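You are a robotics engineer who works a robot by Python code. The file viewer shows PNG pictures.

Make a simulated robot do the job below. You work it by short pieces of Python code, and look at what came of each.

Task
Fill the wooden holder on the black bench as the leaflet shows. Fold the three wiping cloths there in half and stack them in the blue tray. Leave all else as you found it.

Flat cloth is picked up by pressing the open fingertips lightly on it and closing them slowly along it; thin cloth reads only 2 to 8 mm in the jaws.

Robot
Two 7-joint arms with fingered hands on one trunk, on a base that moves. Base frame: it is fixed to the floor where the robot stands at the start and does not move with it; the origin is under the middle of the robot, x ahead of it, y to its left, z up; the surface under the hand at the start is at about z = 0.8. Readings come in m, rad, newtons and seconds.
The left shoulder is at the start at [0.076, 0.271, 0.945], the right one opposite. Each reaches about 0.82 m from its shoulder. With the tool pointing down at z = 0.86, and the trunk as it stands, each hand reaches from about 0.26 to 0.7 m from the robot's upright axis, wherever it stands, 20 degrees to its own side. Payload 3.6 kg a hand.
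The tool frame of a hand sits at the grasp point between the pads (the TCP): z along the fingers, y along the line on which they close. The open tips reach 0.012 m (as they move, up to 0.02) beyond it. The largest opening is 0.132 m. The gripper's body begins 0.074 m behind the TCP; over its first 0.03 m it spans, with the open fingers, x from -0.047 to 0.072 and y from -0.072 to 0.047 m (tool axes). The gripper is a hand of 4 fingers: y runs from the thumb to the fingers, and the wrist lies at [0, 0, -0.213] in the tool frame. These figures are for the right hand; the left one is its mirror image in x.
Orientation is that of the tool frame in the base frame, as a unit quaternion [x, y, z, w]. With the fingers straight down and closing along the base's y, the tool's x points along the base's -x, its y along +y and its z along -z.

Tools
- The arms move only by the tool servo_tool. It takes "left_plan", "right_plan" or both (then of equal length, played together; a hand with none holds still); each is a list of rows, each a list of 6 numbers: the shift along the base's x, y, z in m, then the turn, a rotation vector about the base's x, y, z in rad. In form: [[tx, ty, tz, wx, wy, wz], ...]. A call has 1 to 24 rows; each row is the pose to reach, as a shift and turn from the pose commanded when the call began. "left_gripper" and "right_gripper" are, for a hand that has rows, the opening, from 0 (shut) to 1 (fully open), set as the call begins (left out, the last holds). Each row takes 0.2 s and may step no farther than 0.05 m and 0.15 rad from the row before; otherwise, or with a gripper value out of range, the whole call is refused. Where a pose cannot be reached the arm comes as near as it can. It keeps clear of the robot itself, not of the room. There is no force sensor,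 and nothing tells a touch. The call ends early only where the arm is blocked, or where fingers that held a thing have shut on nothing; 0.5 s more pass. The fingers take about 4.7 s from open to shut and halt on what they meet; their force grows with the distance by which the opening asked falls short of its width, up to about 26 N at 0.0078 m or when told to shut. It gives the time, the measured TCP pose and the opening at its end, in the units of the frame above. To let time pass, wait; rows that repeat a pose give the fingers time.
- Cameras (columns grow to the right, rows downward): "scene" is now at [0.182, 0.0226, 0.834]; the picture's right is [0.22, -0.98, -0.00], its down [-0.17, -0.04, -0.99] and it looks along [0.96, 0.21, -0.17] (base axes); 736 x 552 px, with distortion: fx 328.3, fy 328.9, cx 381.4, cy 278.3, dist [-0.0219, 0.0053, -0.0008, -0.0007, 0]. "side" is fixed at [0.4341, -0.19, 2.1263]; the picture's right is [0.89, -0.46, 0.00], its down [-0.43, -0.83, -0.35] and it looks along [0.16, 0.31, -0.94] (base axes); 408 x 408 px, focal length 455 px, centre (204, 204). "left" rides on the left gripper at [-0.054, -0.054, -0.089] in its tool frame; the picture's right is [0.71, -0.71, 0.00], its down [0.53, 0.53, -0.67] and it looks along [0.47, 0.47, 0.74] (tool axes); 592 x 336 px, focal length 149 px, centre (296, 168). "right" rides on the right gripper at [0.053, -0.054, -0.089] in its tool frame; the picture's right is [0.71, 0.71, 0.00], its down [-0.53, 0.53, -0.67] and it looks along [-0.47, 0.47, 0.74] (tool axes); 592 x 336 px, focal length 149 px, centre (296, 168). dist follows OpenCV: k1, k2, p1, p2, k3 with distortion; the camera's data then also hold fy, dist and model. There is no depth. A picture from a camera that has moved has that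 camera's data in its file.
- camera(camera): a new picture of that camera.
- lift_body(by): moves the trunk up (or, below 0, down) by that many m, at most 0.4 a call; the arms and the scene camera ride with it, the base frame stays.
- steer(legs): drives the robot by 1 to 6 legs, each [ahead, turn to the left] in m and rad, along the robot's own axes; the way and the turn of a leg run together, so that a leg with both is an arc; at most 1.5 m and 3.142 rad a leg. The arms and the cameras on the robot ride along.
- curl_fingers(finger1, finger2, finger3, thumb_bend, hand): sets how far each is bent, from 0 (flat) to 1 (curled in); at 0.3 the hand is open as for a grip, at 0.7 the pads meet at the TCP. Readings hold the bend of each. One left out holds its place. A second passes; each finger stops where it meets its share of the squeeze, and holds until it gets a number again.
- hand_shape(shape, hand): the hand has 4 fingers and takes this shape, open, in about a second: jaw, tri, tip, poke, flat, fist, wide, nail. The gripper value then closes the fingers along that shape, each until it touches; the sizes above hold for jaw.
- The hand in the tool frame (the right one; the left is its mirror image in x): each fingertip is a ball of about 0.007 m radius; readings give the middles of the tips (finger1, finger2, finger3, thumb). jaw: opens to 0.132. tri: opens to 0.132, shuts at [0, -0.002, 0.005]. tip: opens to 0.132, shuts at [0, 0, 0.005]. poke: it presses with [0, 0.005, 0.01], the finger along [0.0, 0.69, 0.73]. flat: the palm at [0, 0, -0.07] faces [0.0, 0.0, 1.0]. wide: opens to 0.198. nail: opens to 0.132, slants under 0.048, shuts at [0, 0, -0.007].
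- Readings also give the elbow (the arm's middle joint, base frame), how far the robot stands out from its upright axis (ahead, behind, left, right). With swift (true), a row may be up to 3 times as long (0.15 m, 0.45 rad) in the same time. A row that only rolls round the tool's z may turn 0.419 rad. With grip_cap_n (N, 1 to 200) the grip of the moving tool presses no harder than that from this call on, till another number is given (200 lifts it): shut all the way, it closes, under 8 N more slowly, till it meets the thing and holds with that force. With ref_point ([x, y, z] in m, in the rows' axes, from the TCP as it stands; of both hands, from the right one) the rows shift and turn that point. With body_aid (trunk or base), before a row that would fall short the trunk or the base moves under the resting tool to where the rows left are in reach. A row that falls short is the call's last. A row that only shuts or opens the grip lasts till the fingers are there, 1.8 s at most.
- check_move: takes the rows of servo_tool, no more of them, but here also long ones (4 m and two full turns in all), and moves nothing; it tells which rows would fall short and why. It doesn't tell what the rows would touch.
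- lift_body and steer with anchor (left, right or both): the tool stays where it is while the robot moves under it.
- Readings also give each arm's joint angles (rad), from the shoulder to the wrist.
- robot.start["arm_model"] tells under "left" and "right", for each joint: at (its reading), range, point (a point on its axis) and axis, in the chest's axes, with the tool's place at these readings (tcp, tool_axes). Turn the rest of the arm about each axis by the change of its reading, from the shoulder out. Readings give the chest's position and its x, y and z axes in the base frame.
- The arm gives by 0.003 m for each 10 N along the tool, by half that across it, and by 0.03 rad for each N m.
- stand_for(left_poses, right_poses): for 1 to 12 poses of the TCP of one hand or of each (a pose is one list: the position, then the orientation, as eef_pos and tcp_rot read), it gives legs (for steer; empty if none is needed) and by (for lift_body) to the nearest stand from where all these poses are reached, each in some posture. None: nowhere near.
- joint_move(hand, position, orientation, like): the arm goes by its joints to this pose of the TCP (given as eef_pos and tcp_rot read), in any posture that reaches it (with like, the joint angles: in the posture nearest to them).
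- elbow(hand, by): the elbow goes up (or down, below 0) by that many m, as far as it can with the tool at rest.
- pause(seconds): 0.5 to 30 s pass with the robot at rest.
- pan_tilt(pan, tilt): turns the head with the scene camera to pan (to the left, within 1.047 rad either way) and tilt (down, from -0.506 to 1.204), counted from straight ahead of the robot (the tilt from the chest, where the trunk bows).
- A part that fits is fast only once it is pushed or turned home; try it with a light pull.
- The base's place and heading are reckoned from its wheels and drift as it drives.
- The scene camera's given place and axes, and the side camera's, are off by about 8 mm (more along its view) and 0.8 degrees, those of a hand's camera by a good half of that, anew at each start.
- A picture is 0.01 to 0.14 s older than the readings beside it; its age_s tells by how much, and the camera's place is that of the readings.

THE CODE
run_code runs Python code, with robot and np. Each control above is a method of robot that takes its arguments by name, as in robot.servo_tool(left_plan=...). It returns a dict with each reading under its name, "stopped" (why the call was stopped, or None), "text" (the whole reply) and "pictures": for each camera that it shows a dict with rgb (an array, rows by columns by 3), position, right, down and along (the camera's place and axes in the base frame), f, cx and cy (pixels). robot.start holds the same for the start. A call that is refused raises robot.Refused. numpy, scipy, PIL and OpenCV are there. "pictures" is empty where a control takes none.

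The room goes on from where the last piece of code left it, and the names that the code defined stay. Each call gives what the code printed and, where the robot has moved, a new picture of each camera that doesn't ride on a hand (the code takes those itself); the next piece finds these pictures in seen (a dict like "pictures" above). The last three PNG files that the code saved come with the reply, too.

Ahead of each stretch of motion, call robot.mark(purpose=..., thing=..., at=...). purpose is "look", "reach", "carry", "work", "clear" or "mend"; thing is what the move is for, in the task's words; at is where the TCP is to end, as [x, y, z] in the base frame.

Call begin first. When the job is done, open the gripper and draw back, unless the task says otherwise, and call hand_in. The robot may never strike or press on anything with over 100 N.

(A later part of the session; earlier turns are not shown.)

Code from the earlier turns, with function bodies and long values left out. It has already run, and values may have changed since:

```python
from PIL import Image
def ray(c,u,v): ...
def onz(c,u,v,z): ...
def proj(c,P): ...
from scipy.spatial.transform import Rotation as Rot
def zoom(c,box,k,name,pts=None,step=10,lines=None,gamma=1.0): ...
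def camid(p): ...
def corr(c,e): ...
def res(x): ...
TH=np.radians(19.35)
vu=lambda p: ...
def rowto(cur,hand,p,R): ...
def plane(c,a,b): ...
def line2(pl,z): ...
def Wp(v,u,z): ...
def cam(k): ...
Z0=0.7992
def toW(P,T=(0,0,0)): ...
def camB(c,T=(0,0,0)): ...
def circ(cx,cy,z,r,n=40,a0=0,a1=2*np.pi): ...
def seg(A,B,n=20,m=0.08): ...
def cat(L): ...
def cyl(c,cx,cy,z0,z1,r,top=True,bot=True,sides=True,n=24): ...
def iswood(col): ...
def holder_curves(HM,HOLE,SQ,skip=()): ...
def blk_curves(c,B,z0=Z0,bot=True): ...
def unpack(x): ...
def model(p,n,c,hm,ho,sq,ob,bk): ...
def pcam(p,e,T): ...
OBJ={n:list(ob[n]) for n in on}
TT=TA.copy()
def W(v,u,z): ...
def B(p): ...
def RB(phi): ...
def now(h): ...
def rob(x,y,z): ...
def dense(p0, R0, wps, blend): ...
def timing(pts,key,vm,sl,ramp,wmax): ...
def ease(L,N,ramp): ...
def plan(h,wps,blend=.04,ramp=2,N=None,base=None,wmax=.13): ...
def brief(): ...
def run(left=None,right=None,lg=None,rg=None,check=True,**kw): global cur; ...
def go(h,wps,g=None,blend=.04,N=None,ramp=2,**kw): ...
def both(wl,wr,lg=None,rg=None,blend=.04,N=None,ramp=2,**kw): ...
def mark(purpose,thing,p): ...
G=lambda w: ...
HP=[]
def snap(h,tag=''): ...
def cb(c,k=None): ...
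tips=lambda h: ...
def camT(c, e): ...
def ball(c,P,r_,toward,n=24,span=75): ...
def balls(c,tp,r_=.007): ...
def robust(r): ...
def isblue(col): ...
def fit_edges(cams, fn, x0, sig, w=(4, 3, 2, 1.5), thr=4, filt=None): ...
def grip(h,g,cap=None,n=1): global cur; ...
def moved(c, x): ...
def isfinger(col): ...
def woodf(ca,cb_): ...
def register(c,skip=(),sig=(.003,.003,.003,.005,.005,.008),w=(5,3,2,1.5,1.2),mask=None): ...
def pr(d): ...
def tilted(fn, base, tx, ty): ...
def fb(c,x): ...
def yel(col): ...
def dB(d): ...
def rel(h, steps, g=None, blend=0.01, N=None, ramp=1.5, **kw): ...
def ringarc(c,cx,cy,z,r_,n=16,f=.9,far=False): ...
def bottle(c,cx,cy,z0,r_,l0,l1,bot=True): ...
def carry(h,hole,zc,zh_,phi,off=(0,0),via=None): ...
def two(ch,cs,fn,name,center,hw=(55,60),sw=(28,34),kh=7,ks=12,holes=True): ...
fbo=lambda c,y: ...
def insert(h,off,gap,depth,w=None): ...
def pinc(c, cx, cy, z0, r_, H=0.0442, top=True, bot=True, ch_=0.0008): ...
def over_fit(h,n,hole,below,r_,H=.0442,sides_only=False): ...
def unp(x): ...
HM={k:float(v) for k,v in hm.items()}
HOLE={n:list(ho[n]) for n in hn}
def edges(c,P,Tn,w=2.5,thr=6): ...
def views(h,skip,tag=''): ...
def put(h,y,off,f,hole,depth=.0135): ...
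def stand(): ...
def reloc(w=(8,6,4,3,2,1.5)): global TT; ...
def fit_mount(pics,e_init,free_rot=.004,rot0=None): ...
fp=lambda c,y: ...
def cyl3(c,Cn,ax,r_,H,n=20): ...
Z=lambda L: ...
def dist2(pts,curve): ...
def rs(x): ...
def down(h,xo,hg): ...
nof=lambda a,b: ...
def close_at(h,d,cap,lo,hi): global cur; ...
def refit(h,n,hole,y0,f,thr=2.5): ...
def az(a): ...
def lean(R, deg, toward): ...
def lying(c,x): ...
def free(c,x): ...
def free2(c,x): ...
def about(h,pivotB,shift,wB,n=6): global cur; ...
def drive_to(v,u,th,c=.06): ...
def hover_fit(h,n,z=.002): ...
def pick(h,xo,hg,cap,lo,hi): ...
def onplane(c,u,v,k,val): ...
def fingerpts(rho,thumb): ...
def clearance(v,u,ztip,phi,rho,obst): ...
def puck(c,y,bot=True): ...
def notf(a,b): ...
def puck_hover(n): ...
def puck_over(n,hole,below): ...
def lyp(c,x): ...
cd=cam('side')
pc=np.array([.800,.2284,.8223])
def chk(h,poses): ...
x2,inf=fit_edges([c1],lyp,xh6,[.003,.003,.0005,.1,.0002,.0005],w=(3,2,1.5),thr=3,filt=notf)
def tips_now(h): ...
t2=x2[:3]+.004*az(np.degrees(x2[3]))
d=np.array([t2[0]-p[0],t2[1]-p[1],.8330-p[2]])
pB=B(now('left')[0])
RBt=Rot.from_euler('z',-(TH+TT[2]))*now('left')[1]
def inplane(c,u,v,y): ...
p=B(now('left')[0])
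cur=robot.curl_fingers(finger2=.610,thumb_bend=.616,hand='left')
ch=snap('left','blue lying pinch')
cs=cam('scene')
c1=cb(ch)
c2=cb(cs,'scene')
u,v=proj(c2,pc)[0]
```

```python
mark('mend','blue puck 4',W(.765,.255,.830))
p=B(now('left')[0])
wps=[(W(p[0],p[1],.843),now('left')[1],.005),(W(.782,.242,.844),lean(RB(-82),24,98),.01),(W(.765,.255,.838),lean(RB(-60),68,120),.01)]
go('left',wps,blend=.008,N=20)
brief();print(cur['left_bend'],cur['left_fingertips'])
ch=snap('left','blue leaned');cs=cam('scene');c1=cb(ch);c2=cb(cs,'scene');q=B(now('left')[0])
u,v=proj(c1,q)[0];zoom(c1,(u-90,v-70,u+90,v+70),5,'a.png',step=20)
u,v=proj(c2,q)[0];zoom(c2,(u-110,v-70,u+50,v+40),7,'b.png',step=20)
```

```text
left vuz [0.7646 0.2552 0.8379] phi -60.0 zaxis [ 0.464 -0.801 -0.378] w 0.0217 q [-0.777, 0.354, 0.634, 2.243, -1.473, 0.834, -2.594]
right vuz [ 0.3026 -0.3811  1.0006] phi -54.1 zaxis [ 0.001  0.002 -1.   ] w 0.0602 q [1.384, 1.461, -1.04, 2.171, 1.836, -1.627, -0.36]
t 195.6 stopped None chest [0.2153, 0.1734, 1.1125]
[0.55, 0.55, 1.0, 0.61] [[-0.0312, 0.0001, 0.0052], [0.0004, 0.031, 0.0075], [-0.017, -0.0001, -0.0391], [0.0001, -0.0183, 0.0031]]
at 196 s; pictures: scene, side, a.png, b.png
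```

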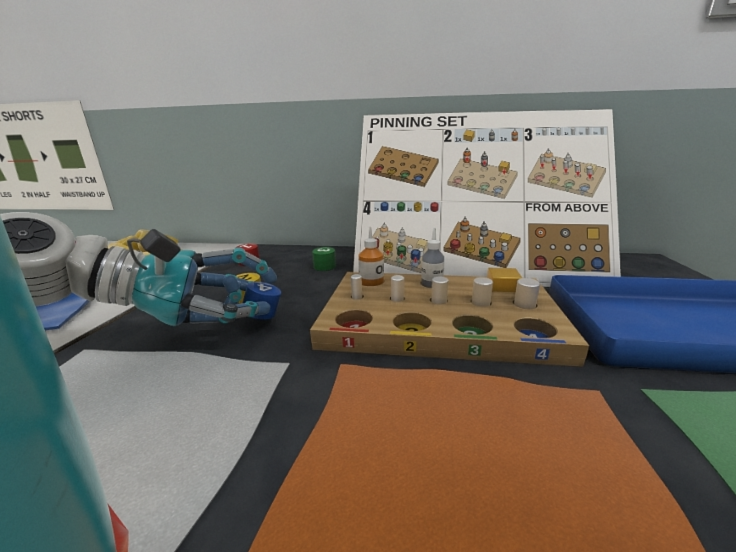

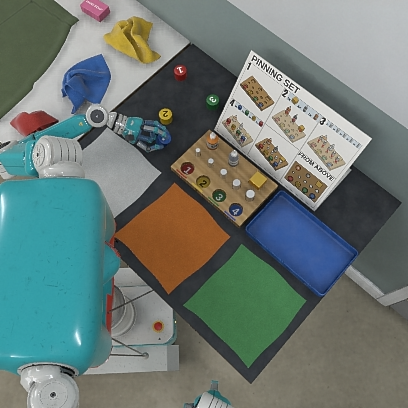

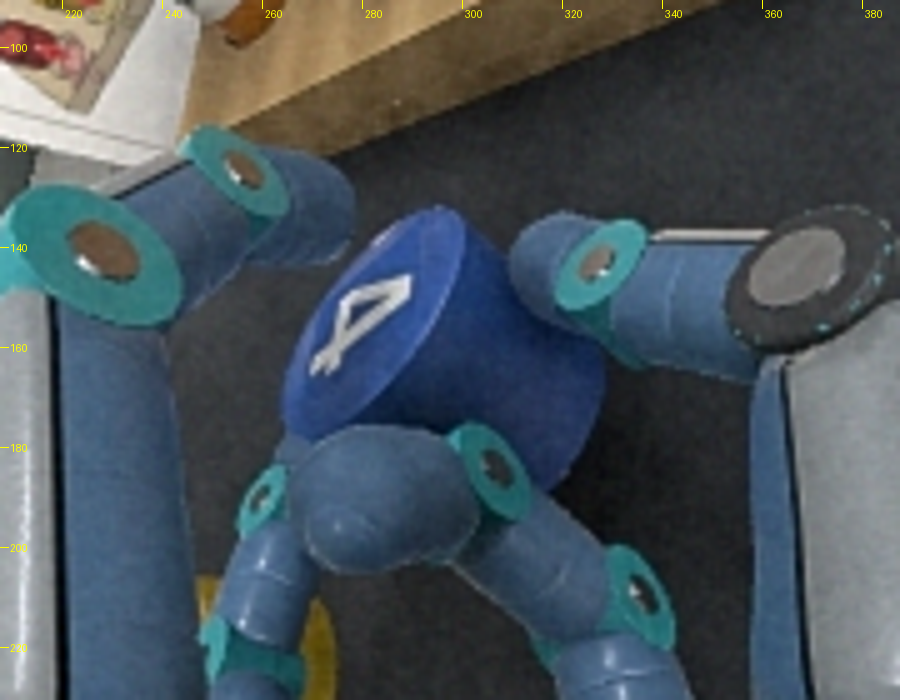

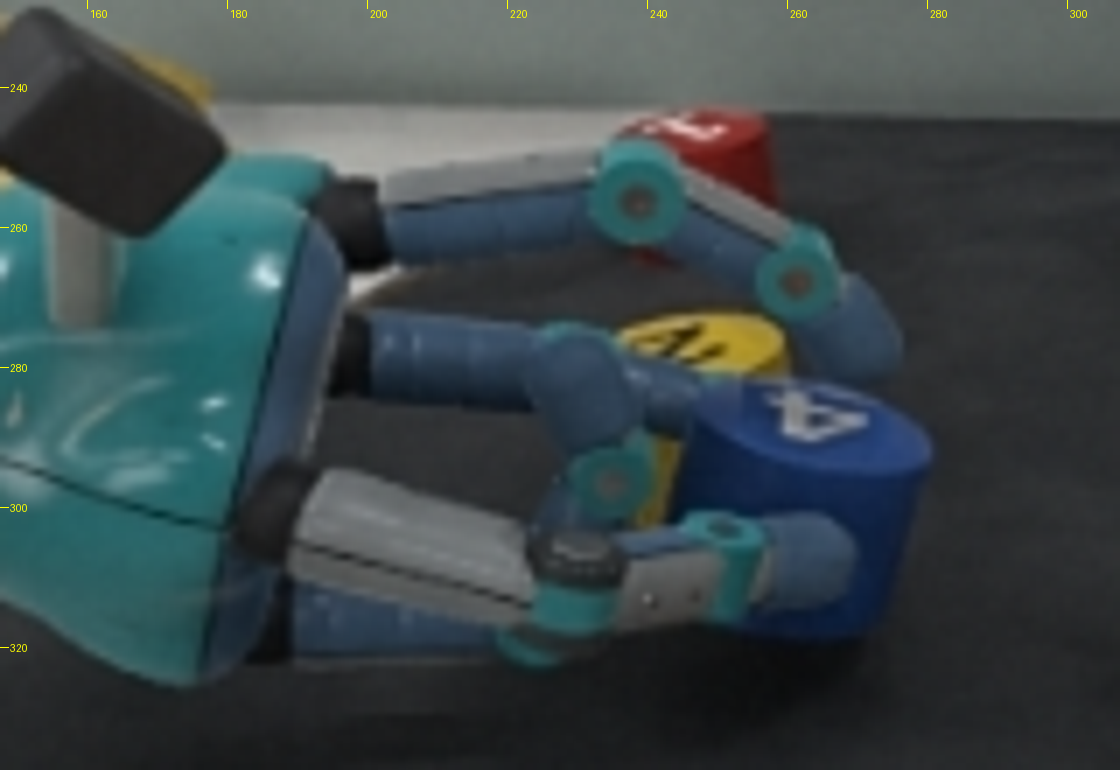

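```python
print('elbow',B(cur['left_elbow']))
def gp(c,x):
    ax=np.array([x[3],x[4],1.]);ax/=np.linalg.norm(ax);m=cyl3(c,x[:3],ax,.0207,.0319,16)
    return cat([m['top'],m['bot'],(m['s1'][0][2:-2],m['s1'][1][2:-2]),(m['s2'][0][2:-2],m['s2'][1][2:-2])])
RBt=Rot.from_euler('z',-(TH+TT[2]))*now('left')[1]
c0=q+RBt.apply([.004,.0063,.005]);a0=RBt.apply([-1,0,0]);x0=np.r_[c0,a0[:2]/a0[2]]
x3,inf=fit_edges([c1],gp,x0,[.002,.002,.002,.1,.1],w=(4,3,2,1.5),thr=3,filt=notf);print(x0,x3,inf)
tl=np.arctan(np.hypot(*x3[3:5]));low=x3[2]-.016*np.cos(tl)-.0207*np.sin(tl);print('tilt',np.degrees(tl),'lowest',low)
u,v=proj(c1,q)[0];zoom(c1,(u-90,v-70,u+90,v+70),5,'a.png',step=20,pts=proj(c1,gp(c1,x3)[0]))
u,v=proj(c2,q)[0];zoom(c2,(u-50,v-40,u+50,v+40),9,'b.png',step=20,pts=proj(c2,gp(c2,x3-[.002,.0014,.0023,0,0])[0]))
cd2=cam('side');Image.fromarray(np.concatenate([cd['rgb'][:200,:240],cd2['rgb'][:200,:240]],1)).resize((1440,600),Image.BICUBIC).save('c.png')
```

```text
elbow [0.3888 0.5085 0.9112]
[ 0.7717  0.2556  0.8323  0.2016 -0.3552] [ 0.771   0.2565  0.8341  0.1987 -0.3357] {'n': [28], 'rms': 0.82, 'sd': array([0.0003, 0.0002, 0.0003, 0.0052, 0.0073])}
tilt 21.312919046758488 lowest 0.811646748502658
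at 196 s; pictures: a.png, b.png, c.png
```

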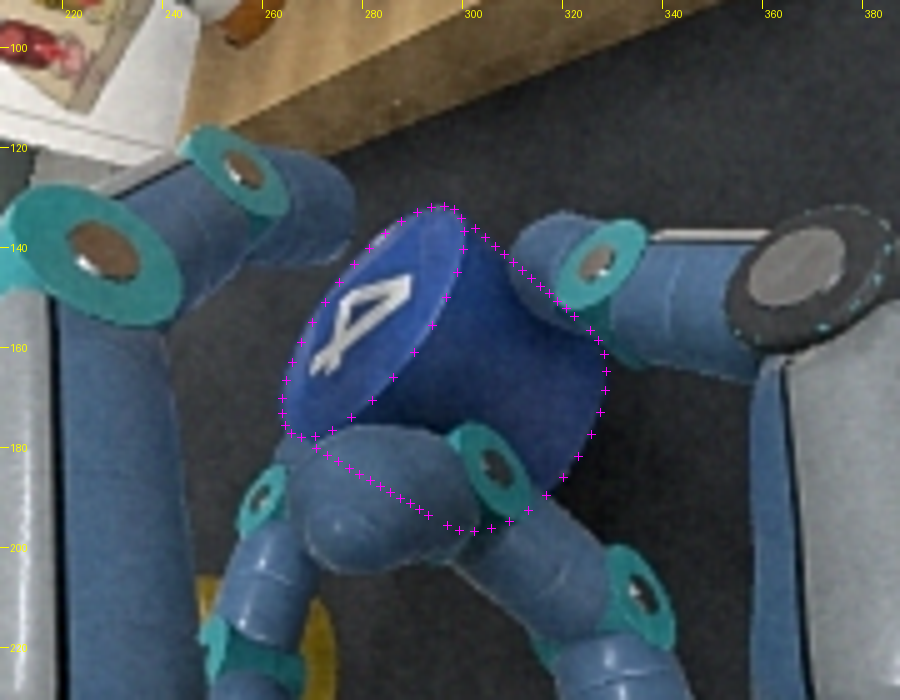

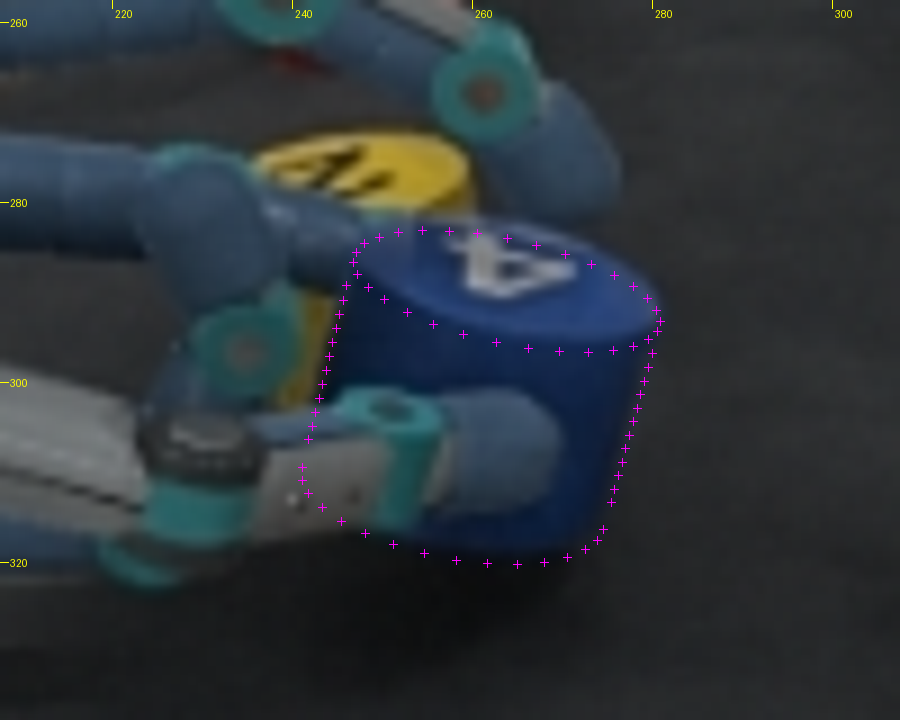

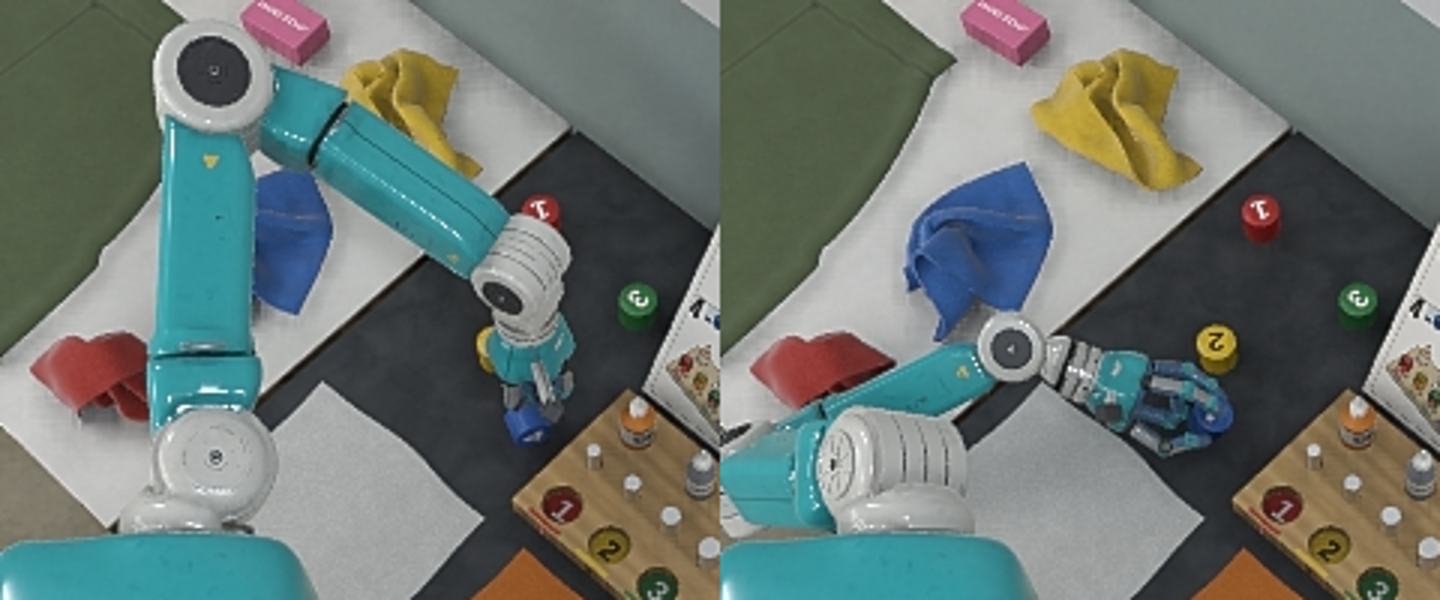

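```python
print([(j['range']) for j in robot.start['arm_model']['left']['joints']] if 'joints' in robot.start['arm_model']['left'] else robot.start['arm_model']['left'])
cur=robot.elbow(hand='left',by=.08);print('elbow',B(cur['left_elbow']),cur['stopped'],cur['left_fingertips']);brief()
rel('left',[([0,0,-.0130],None,.004)])
print('elbow',B(cur['left_elbow']),B(now('left')[0]),cur['left_fingertips'])
cs=cam('scene');c2=cb(cs,'scene');q=B(now('left')[0])
u,v=proj(c2,q)[0];zoom(c2,(u-110,v-60,u+50,v+40),7,'b.png',step=20)
```

```text
{'at': [2.77438, 1.68826, -1.93365, 1.88164, -0.93253, 1.92178, -0.8402], 'range': [[-1.15192, 2.96706], [-0.40143, 2.56563], [-2.56563, 2.56563], [0.03491, 2.51327], [-2.86234, 2.86234], [-2.00713, 2.00713], [-3.00197, 3.00197]], 'point': [[0.0189, 0.2145, 0.0014], [0.0261, 0.2711, 0.0385], [0.0321, 0.3543, 0.0809], [0.0656, 0.5375, 0.1986], [0.1294, 0.5006, 0.2611], [0.2487, 0.3768, 0.3549], [0.2601, 0.3769, 0.3011]], 'axis': [[0.0003, -0.9553, -0.2956], [-0.9336, -0.1061, 0.3421], [-0.0648, -0.8893, -0.4526], [0.7478, 0.2571, -0.6121], [-0.6093, 0.632, -0.4789], [0.6574, 0.7403, 0.1406], [-0.2069, -0.0021, 0.9784]], 'slides': [False, False, False, False, False, False, False], 'tcp': [0.2928, 0.3773, 0.1466], 'tool_axes': [[-0.9783, 0.0066, -0.2069], [0.0061, 1.0, 0.0035], [0.2069, 0.0021, -0.9784]]}
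elbow [0.4255 0.5699 0.988 ] None [[-0.0312, 0.0001, 0.0052], [0.0004, 0.031, 0.0075], [-0.017, -0.0001, -0.0391], [0.0001, -0.0183, 0.0031]]
left vuz [0.7651 0.2547 0.8375] phi -60.1 zaxis [ 0.462 -0.803 -0.377] w 0.0217 q [-0.953, 0.663, 0.456, 2.227, -1.194, 0.459, -2.747]
right vuz [ 0.3025 -0.3812  1.0007] phi -54.2 zaxis [ 0.001  0.002 -1.   ] w 0.0602 q [1.384, 1.461, -1.04, 2.171, 1.836, -1.627, -0.36]
t 196.7 stopped None chest [0.2152, 0.1733, 1.1124]
elbow [0.409  0.5503 0.956 ] [0.7649 0.2557 0.8257] [[-0.0312, 0.0001, 0.0052], [0.0004, 0.031, 0.0075], [-0.017, -0.0001, -0.0391], [0.0001, -0.0183, 0.0031]]
at 198 s; pictures: scene, side, b.png
```

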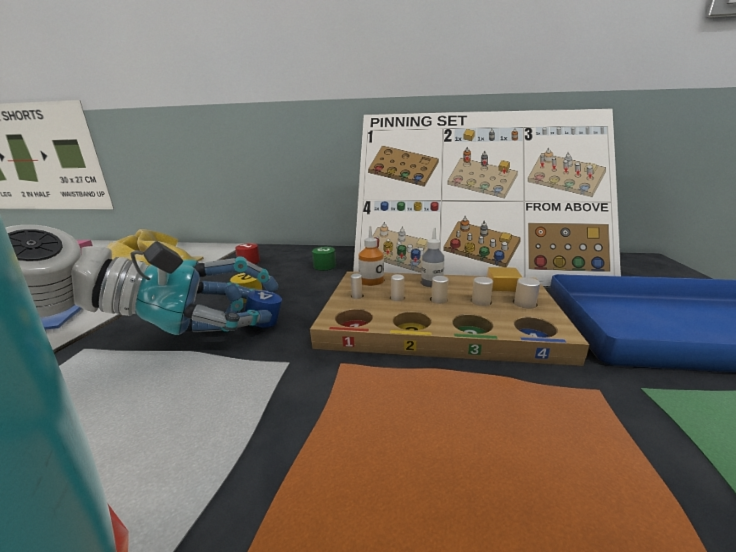

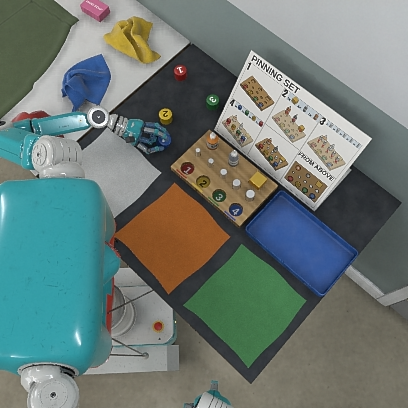

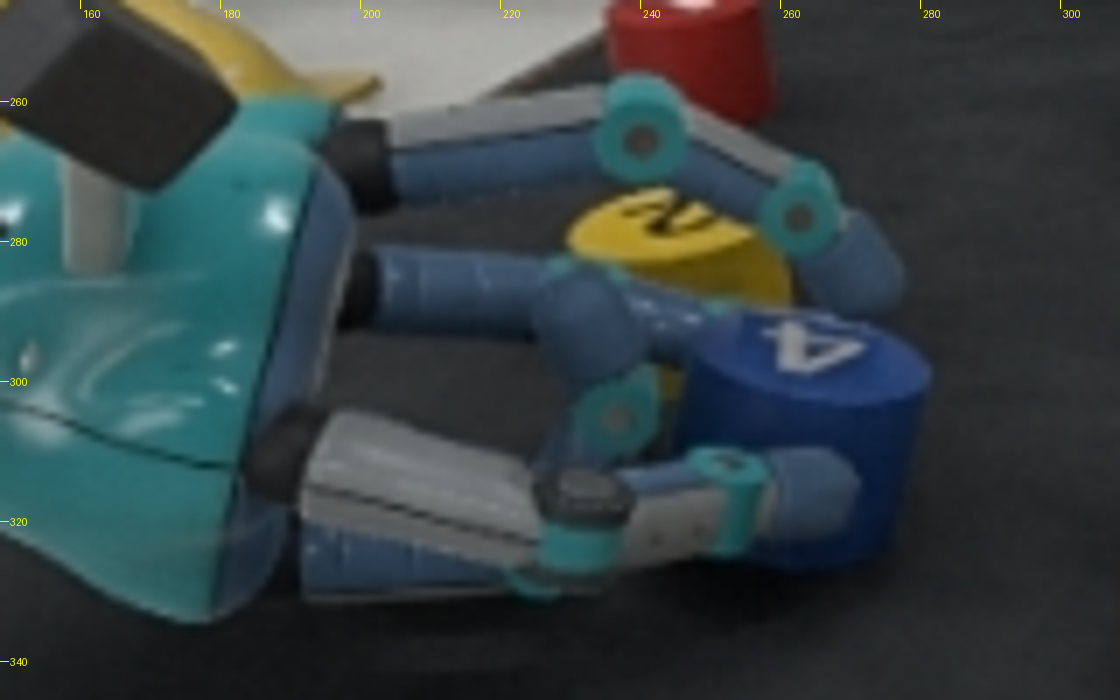

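```python
cur=robot.curl_fingers(finger2=.49,thumb_bend=.52,hand='left')
print(cur['left_bend'],cur['left_fingertips'],cur['stopped'],B(now('left')[0]),'elbow',B(cur['left_elbow']))
ch=snap('left','blue let go');cs=cam('scene');c1=cb(ch);c2=cb(cs,'scene');q=B(now('left')[0])
u,v=proj(c1,q)[0];zoom(c1,(u-90,v-70,u+90,v+70),5,'a.png',step=20)
u,v=proj(c2,q)[0];zoom(c2,(u-110,v-60,u+50,v+40),7,'b.png',step=20)
```

```text
[0.55, 0.49, 1.0, 0.52] [[-0.0312, 0.0001, 0.0052], [0.0004, 0.0397, 0.0088], [-0.0175, 0.0002, -0.0385], [0.0, -0.0343, 0.0042]] None [0.7651 0.2558 0.8255] elbow [0.409  0.5503 0.956 ]
at 199 s; pictures: scene, side, a.png, b.png
```

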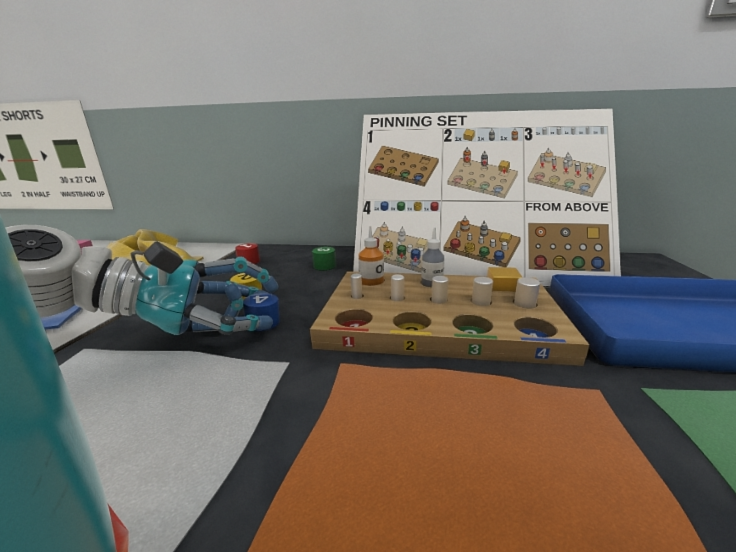

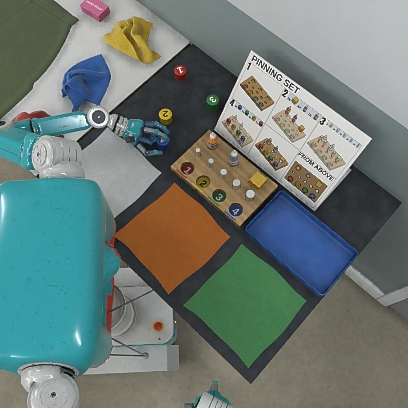

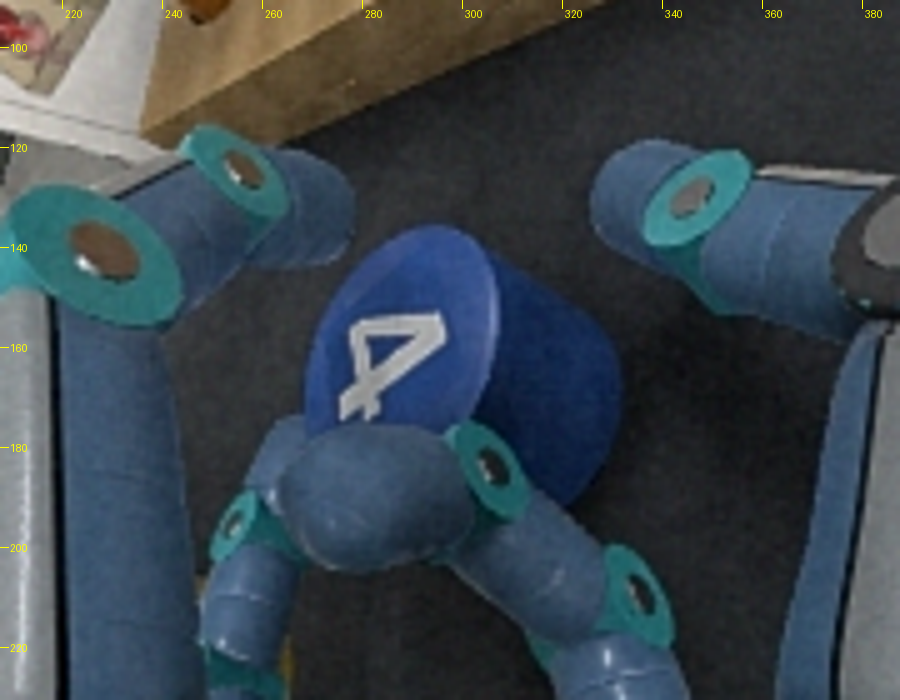

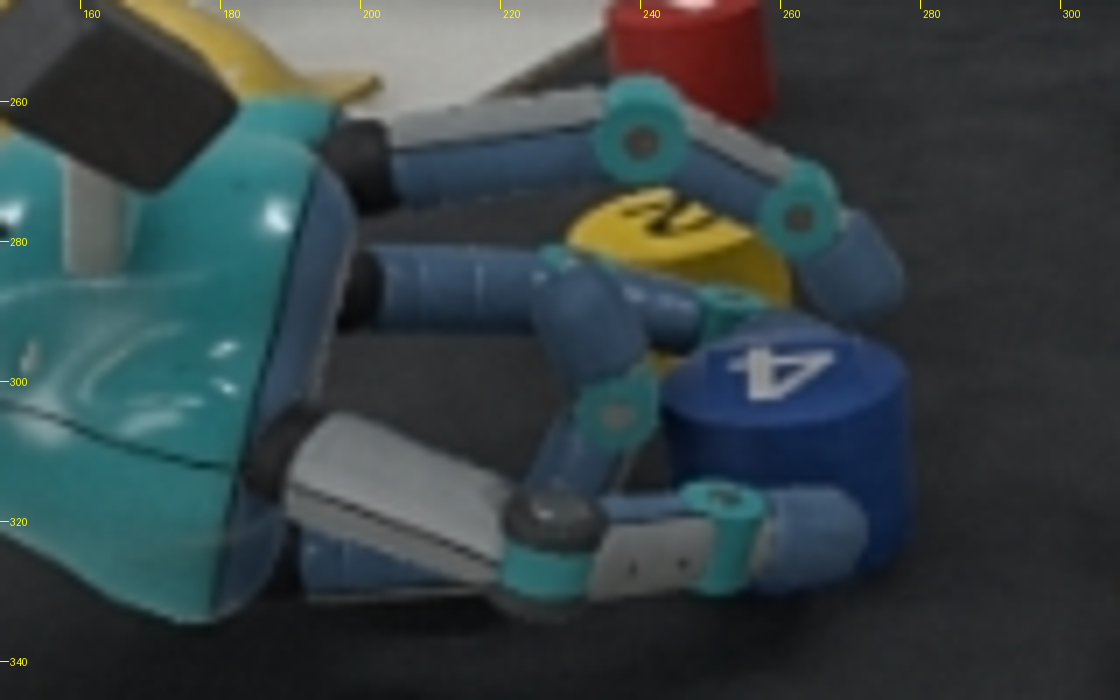

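```python
OBJ['blue']=np.array([.7673,.2627,*np.array(OBJ['blue'])[2:]]) if len(OBJ['blue'])>2 else np.array([.7673,.2627])
mark('reach','blue puck 4',W(.7673,.2627,.828))
p=B(now('left')[0]);R0=now('left')[1]
wps=[(W(*(p+.014*az(120)+[0,0,.018])),R0,.007),(W(.761,.270,.868),lean(RB(-57),48,123),.012),(W(.7673,.2627,.868),lean(RB(-47),8,133),.012),(W(.7673,.2627,.862),RB(-45),.01)]
go('left',wps,g=G(.062),blend=.006,N=20)
brief();print('elbow',B(cur['left_elbow']),cur['left_bend'])
xo=puck_hover('blue')
```

```text
left vuz [0.7673 0.2617 0.8618] phi -45.2 zaxis [ 0.003  0.005 -1.   ] w 0.0615 q [-0.565, 1.51, 0.428, 2.292, -1.676, 1.461, -1.042]
right vuz [ 0.3027 -0.3813  1.0005] phi -54.1 zaxis [ 0.001  0.002 -1.   ] w 0.0602 q [1.384, 1.461, -1.04, 2.171, 1.836, -1.627, -0.36]
t 203.3 stopped None chest [0.2152, 0.1728, 1.1127]
elbow [0.666  0.5297 1.112 ] [0.51, 0.51, 0.51, 0.51]
blue [0.7687 0.2667 0.7992 0.0205] {'n': [22], 'rms': 1.34, 'sd': array([0.0001, 0.0005, 0.0008, 0.0001])} delta mm [1.4146 5.0105] [[-0.0377, -0.0002, 0.0057], [0.0002, 0.037, 0.005], [0.0383, 0.0005, 0.0059], [-0.0005, -0.0382, 0.0056]]
at 203 s; pictures: scene, side, a.png
```

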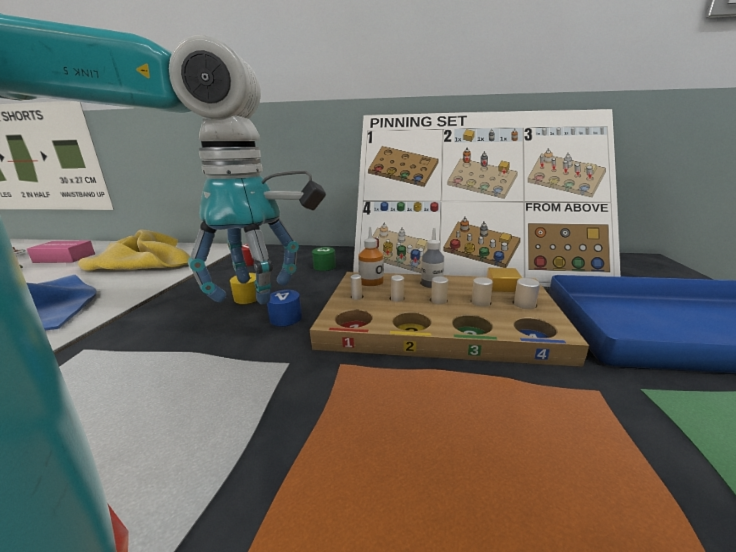

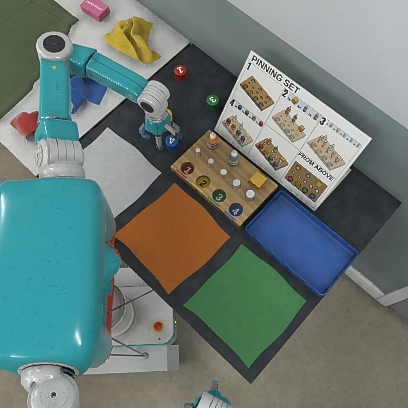

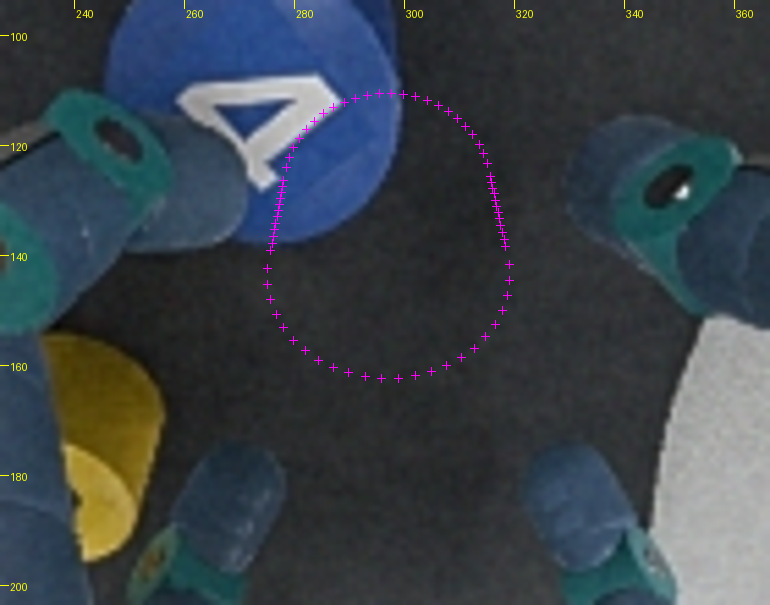

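```python
c=cb(HP[-1]);q=onz(c,272,110,.833);print(q)
OBJ['blue'][:2]=q[:2]-.001
xo=puck_hover('blue')
cs=cam('scene');c2=cb(cs,'scene')
xs,inf=fit_edges([c2],puck,[xo[0],xo[1],Z0,.0207],[.004,.004,.0003,.0002],w=(4,3,2,1.5),thr=3);print(xs,inf)
u,v=proj(c2,xo[:3])[0];zoom(c2,(u-60,v-60,u+50,v+20),8,'b.png',step=20,pts=proj(c2,puck(c2,xs)[0]))
```

```text
[0.7883 0.2329 0.833 ]
blue [0.7881 0.2364 0.8007 0.0208] {'n': [33], 'rms': 0.54, 'sd': array([0.0001, 0.0003, 0.0007, 0.0001])} delta mm [ 20.7823 -25.2457] [[-0.0377, -0.0002, 0.0057], [0.0002, 0.037, 0.005], [0.0383, 0.0005, 0.0059], [-0.0005, -0.0382, 0.0056]]
[0.7873 0.2345 0.7993 0.0208] {'n': [64], 'rms': 0.67, 'sd': array([0.0006, 0.0003, 0.0003, 0.0001])}
at 203 s; pictures: a.png, b.png
```

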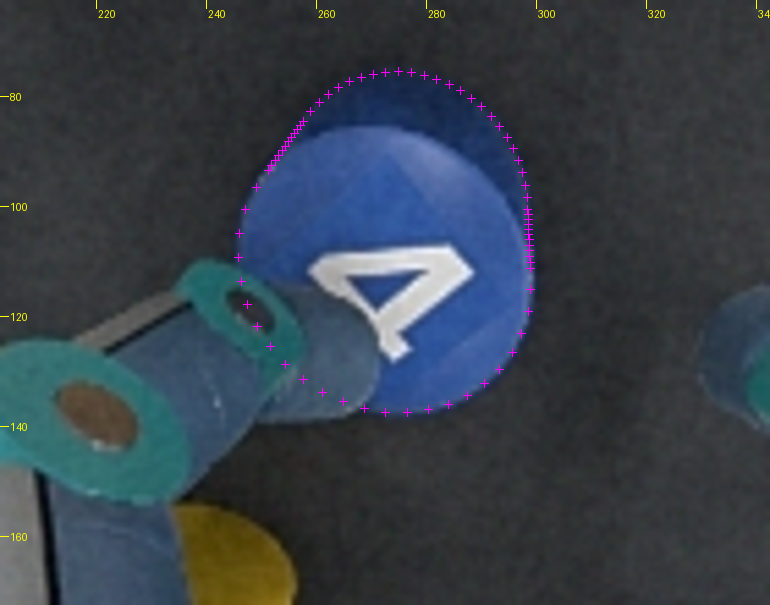

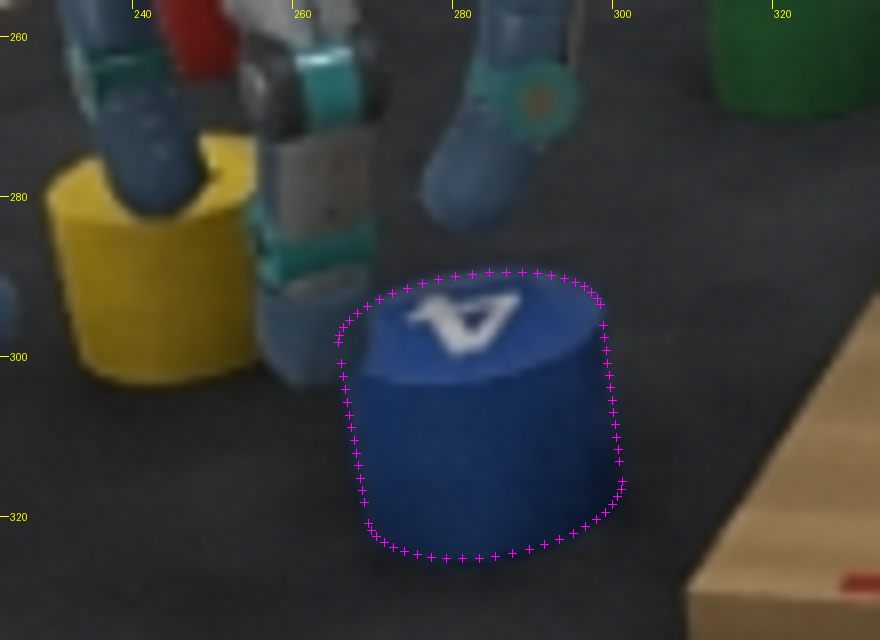

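```python
mark('reach','blue puck 4',W(xo[0],xo[1],.829))
go('left',[(W(xo[0],xo[1],.858),RB(-45),.012),(W(xo[0],xo[1],xo[2]+.0225+.005),RB(-45),.008)],blend=.008)
p=B(now('left')[0]);t=np.array(cur['left_fingertips']);rr=np.linalg.norm(t[:,:2],axis=1);print('down',p,rr,t[:,2])
assert np.ptp(rr)<.004 and np.linalg.norm(p[:2]-xo[:2])<.003
grip('left',0,cap=25);print('grip',cur['left_width'],cur['left_fingertips'],cur['stopped'],cur['time_s'])
below=p[2]-xo[2]
assert .034<cur['left_width']<.046
g0=snap('left','blue gripped')
c1=cb(g0);u,v=proj(c1,B(now('left')[0]))[0];zoom(c1,(u-80,v-60,u+80,v+60),5,'a.png',step=20,pts=proj(c1,puck(c1,xo)[0]))
cs=cam('scene');c2=cb(cs,'scene');u,v=proj(c2,xo[:3])[0];zoom(c2,(u-60,v-60,u+50,v+20),8,'b.png',step=20,pts=proj(c2,puck(c2,xs)[0]))
```

```text
down [0.7876 0.2364 0.828 ] [0.0377 0.037  0.0383 0.0382] [0.0057 0.005  0.0059 0.0056]
grip 0.0369 [[-0.0257, 0.0003, 0.005], [-0.0002, 0.0234, 0.0055], [0.0232, 0.0005, 0.005], [-0.0007, -0.0244, 0.0051]] None 207.1
at 207 s; pictures: scene, side, a.png, b.png
```

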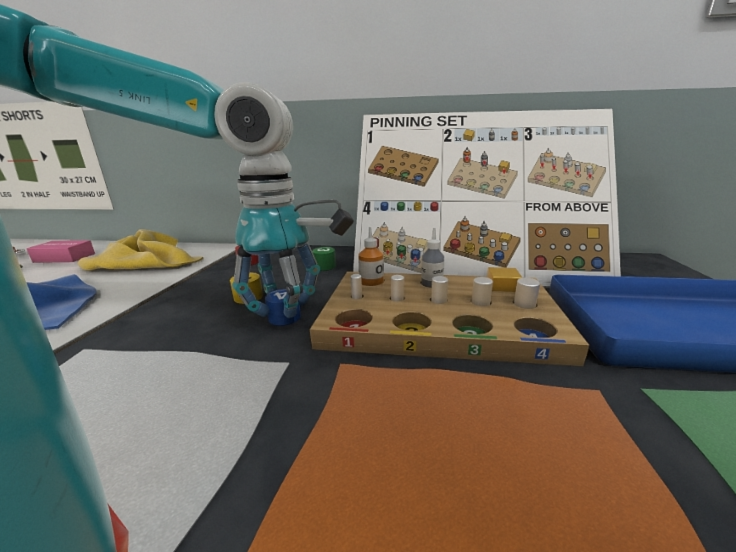

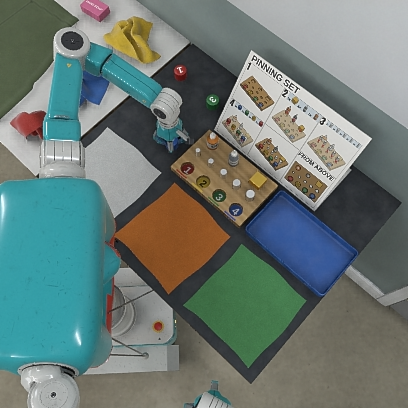

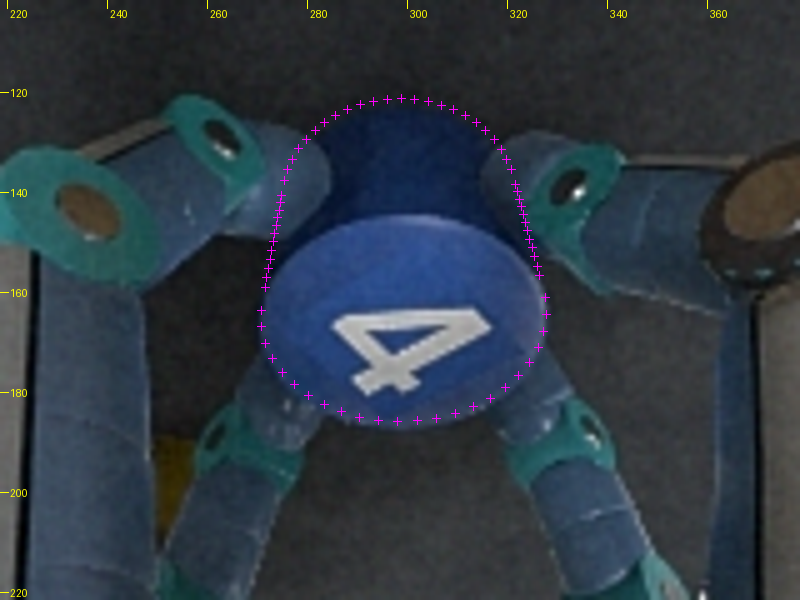

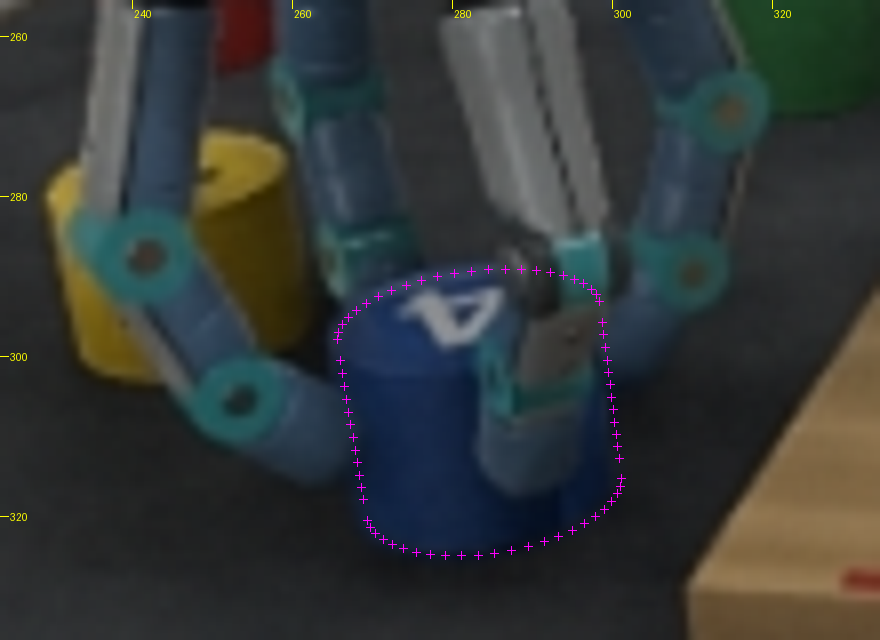

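```python
mark('carry','blue puck 4',W(*HOLE['F4'][:2],.838))
p=B(now('left')[0])
go('left',[(W(p[0],p[1],.858),RB(-45),.008),(W(p[0]-.008,p[1]-.01,.866),RB(-45),.008)],blend=.008)
print(cur['time_s'],cur['left_width'],cur['left_fingertips'],cur['stopped'])
g1=snap('left','blue lifted')
def inhand(c,x0=None):
    cc=cb(c);p=B(c['tcp'][0])
    y,inf=fit_edges([cc],puck,[p[0],p[1],p[2]-below,.0207],[.002,.002,.003,.00005],w=(3,2,1.5),thr=3,filt=notf);return (y[:3]-p)*1e3,inf
print(inhand(g0));print(inhand(g1))
a=zoom(g0,(240,105,360,205),5,None);b=zoom(g1,(240,105,360,205),5,None)
Image.fromarray(np.concatenate([np.array(a),np.array(b)],1)).save('a.png')
```

```text
209.1 0.0366 [[-0.0255, -0.0001, 0.0051], [-0.0002, 0.0234, 0.0055], [0.0232, 0.0005, 0.005], [-0.0007, -0.0244, 0.0051]] None
(array([  0.2488,   0.1135, -25.6498]), {'n': [20], 'rms': 0.73, 'sd': array([0.0001, 0.0002, 0.0004, 0.    ])})
(array([  0.2811,   0.6103, -26.0495]), {'n': [24], 'rms': 0.58, 'sd': array([0.0001, 0.0002, 0.0003, 0.    ])})
at 209 s; pictures: scene, side, a.png
```

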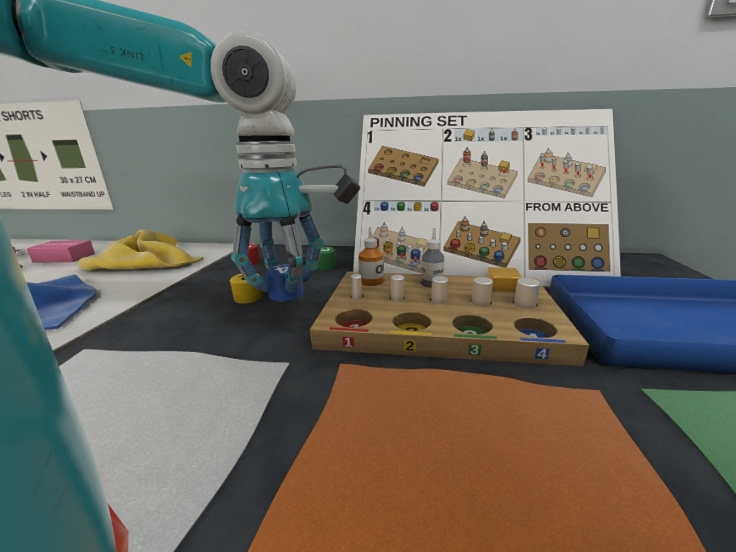

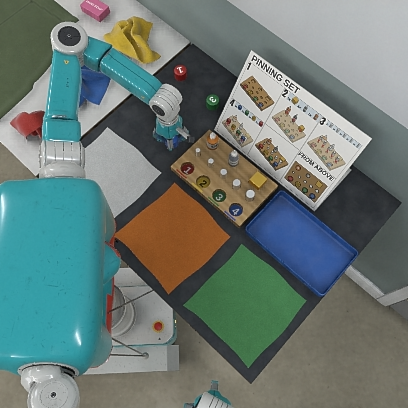

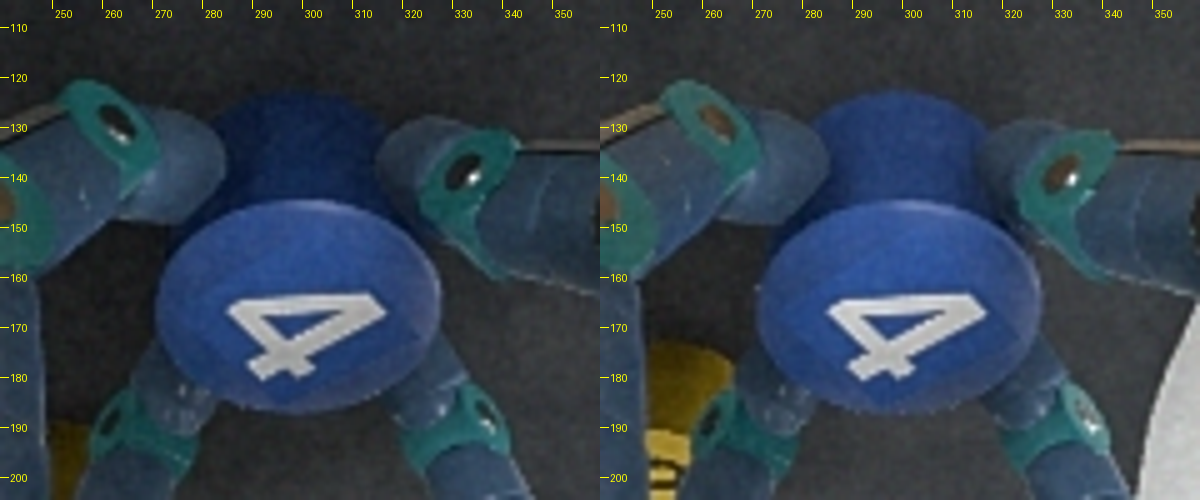

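```python
below=.026;t=HOLE['F4'];zh=HM['zh']+below+.010
go('left',[(W(.754,.185,.868),RB(-45),.02),(W(t[0]+.001,t[1]+.02,.867),RB(-45),.028),(W(t[0]+.001,t[1]+.0005,zh),RB(-45),.012)],blend=.02,ramp=2.5)
brief()
y,off,f=puck_over('blue','F4',below)
```

```text
left vuz [ 0.7532 -0.0703  0.8595] phi -45.3 zaxis [ 0.003  0.001 -1.   ] w 0.0366 q [1.03, 0.834, -0.857, 1.751, -1.859, 1.751, -0.585]
right vuz [ 0.3029 -0.3815  1.0003] phi -54.1 zaxis [ 0.001  0.002 -1.   ] w 0.0602 q [1.382, 1.461, -1.04, 2.171, 1.836, -1.627, -0.36]
t 212.6 stopped None chest [0.2157, 0.1727, 1.1128]
reg mm [-0.3 -1.5 -2. ] deg [-0.01 -0.01  0.19] 164 0.61
reg mm [-1.   1.5 -3.2] deg [ 0.04 -0.51 -0.2 ] 147 0.69
[ 0.7529 -0.0697  0.8298  0.0108  0.0009  0.0211] {'n': [25, 36], 'rms': 1.05, 'sd': array([0.0002, 0.0001, 0.0001, 0.0064, 0.0073, 0.0001])} off mm [-0.2024 -0.9588] gap 0.005696447338015664 tilt deg [0.62   0.0536]
at 213 s; pictures: scene, side, a.png
```

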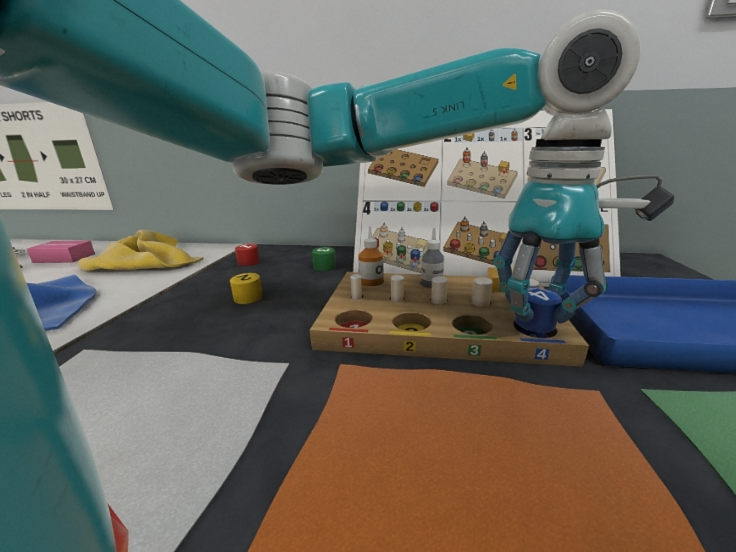

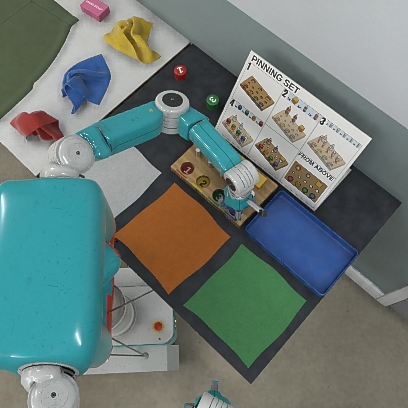

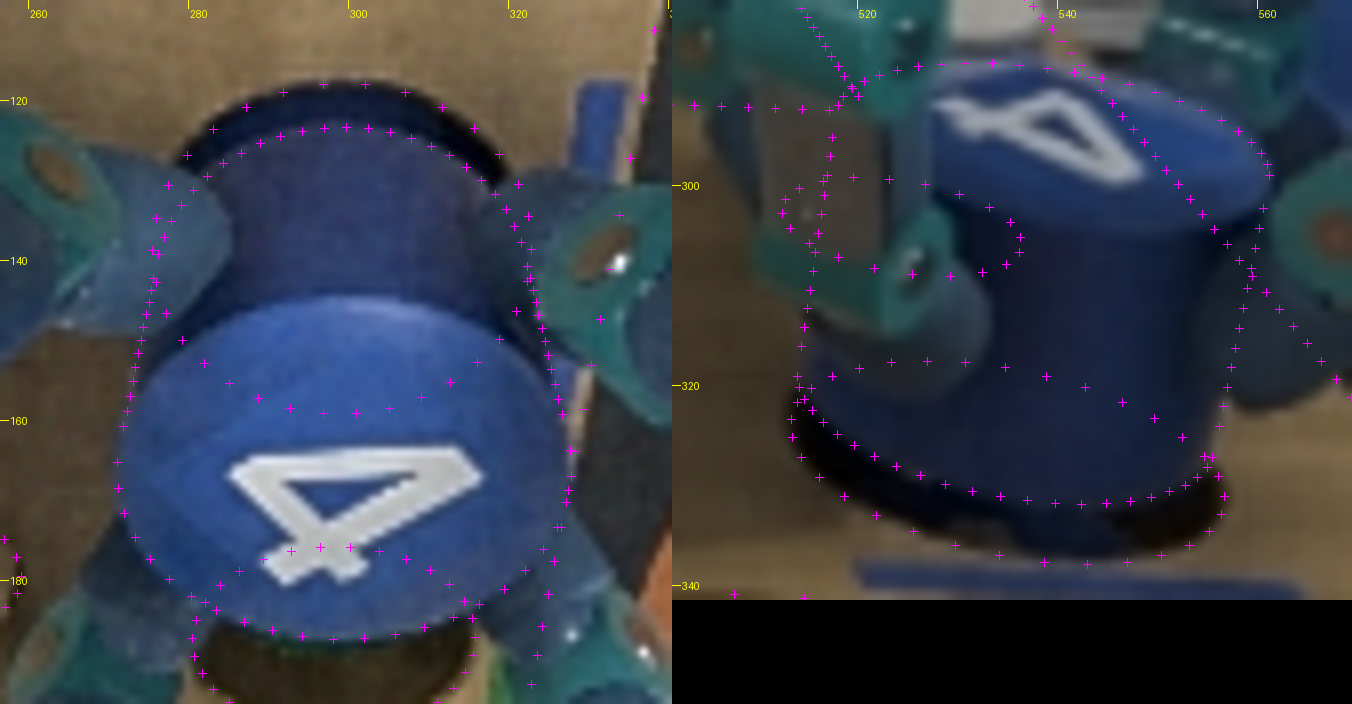

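```python
put('left',y,off,f,'F4',depth=.0125)
```

```text
in [ 0.7536 -0.0709  0.842 ] 0.0366 [[-0.0255, -0.0001, 0.0051], [-0.0002, 0.0234, 0.0055], [0.0232, 0.0005, 0.005], [-0.0007, -0.0244, 0.0051]] None
reg mm [-0.6 -1.4 -1.4] deg [-0.13 -0.1   0.12] 124 0.62
reg mm [-0.4  0.1 -1.7] deg [ 0.14 -0.27 -0.06] 140 0.73
at 214 s; pictures: scene, side, a.png
```

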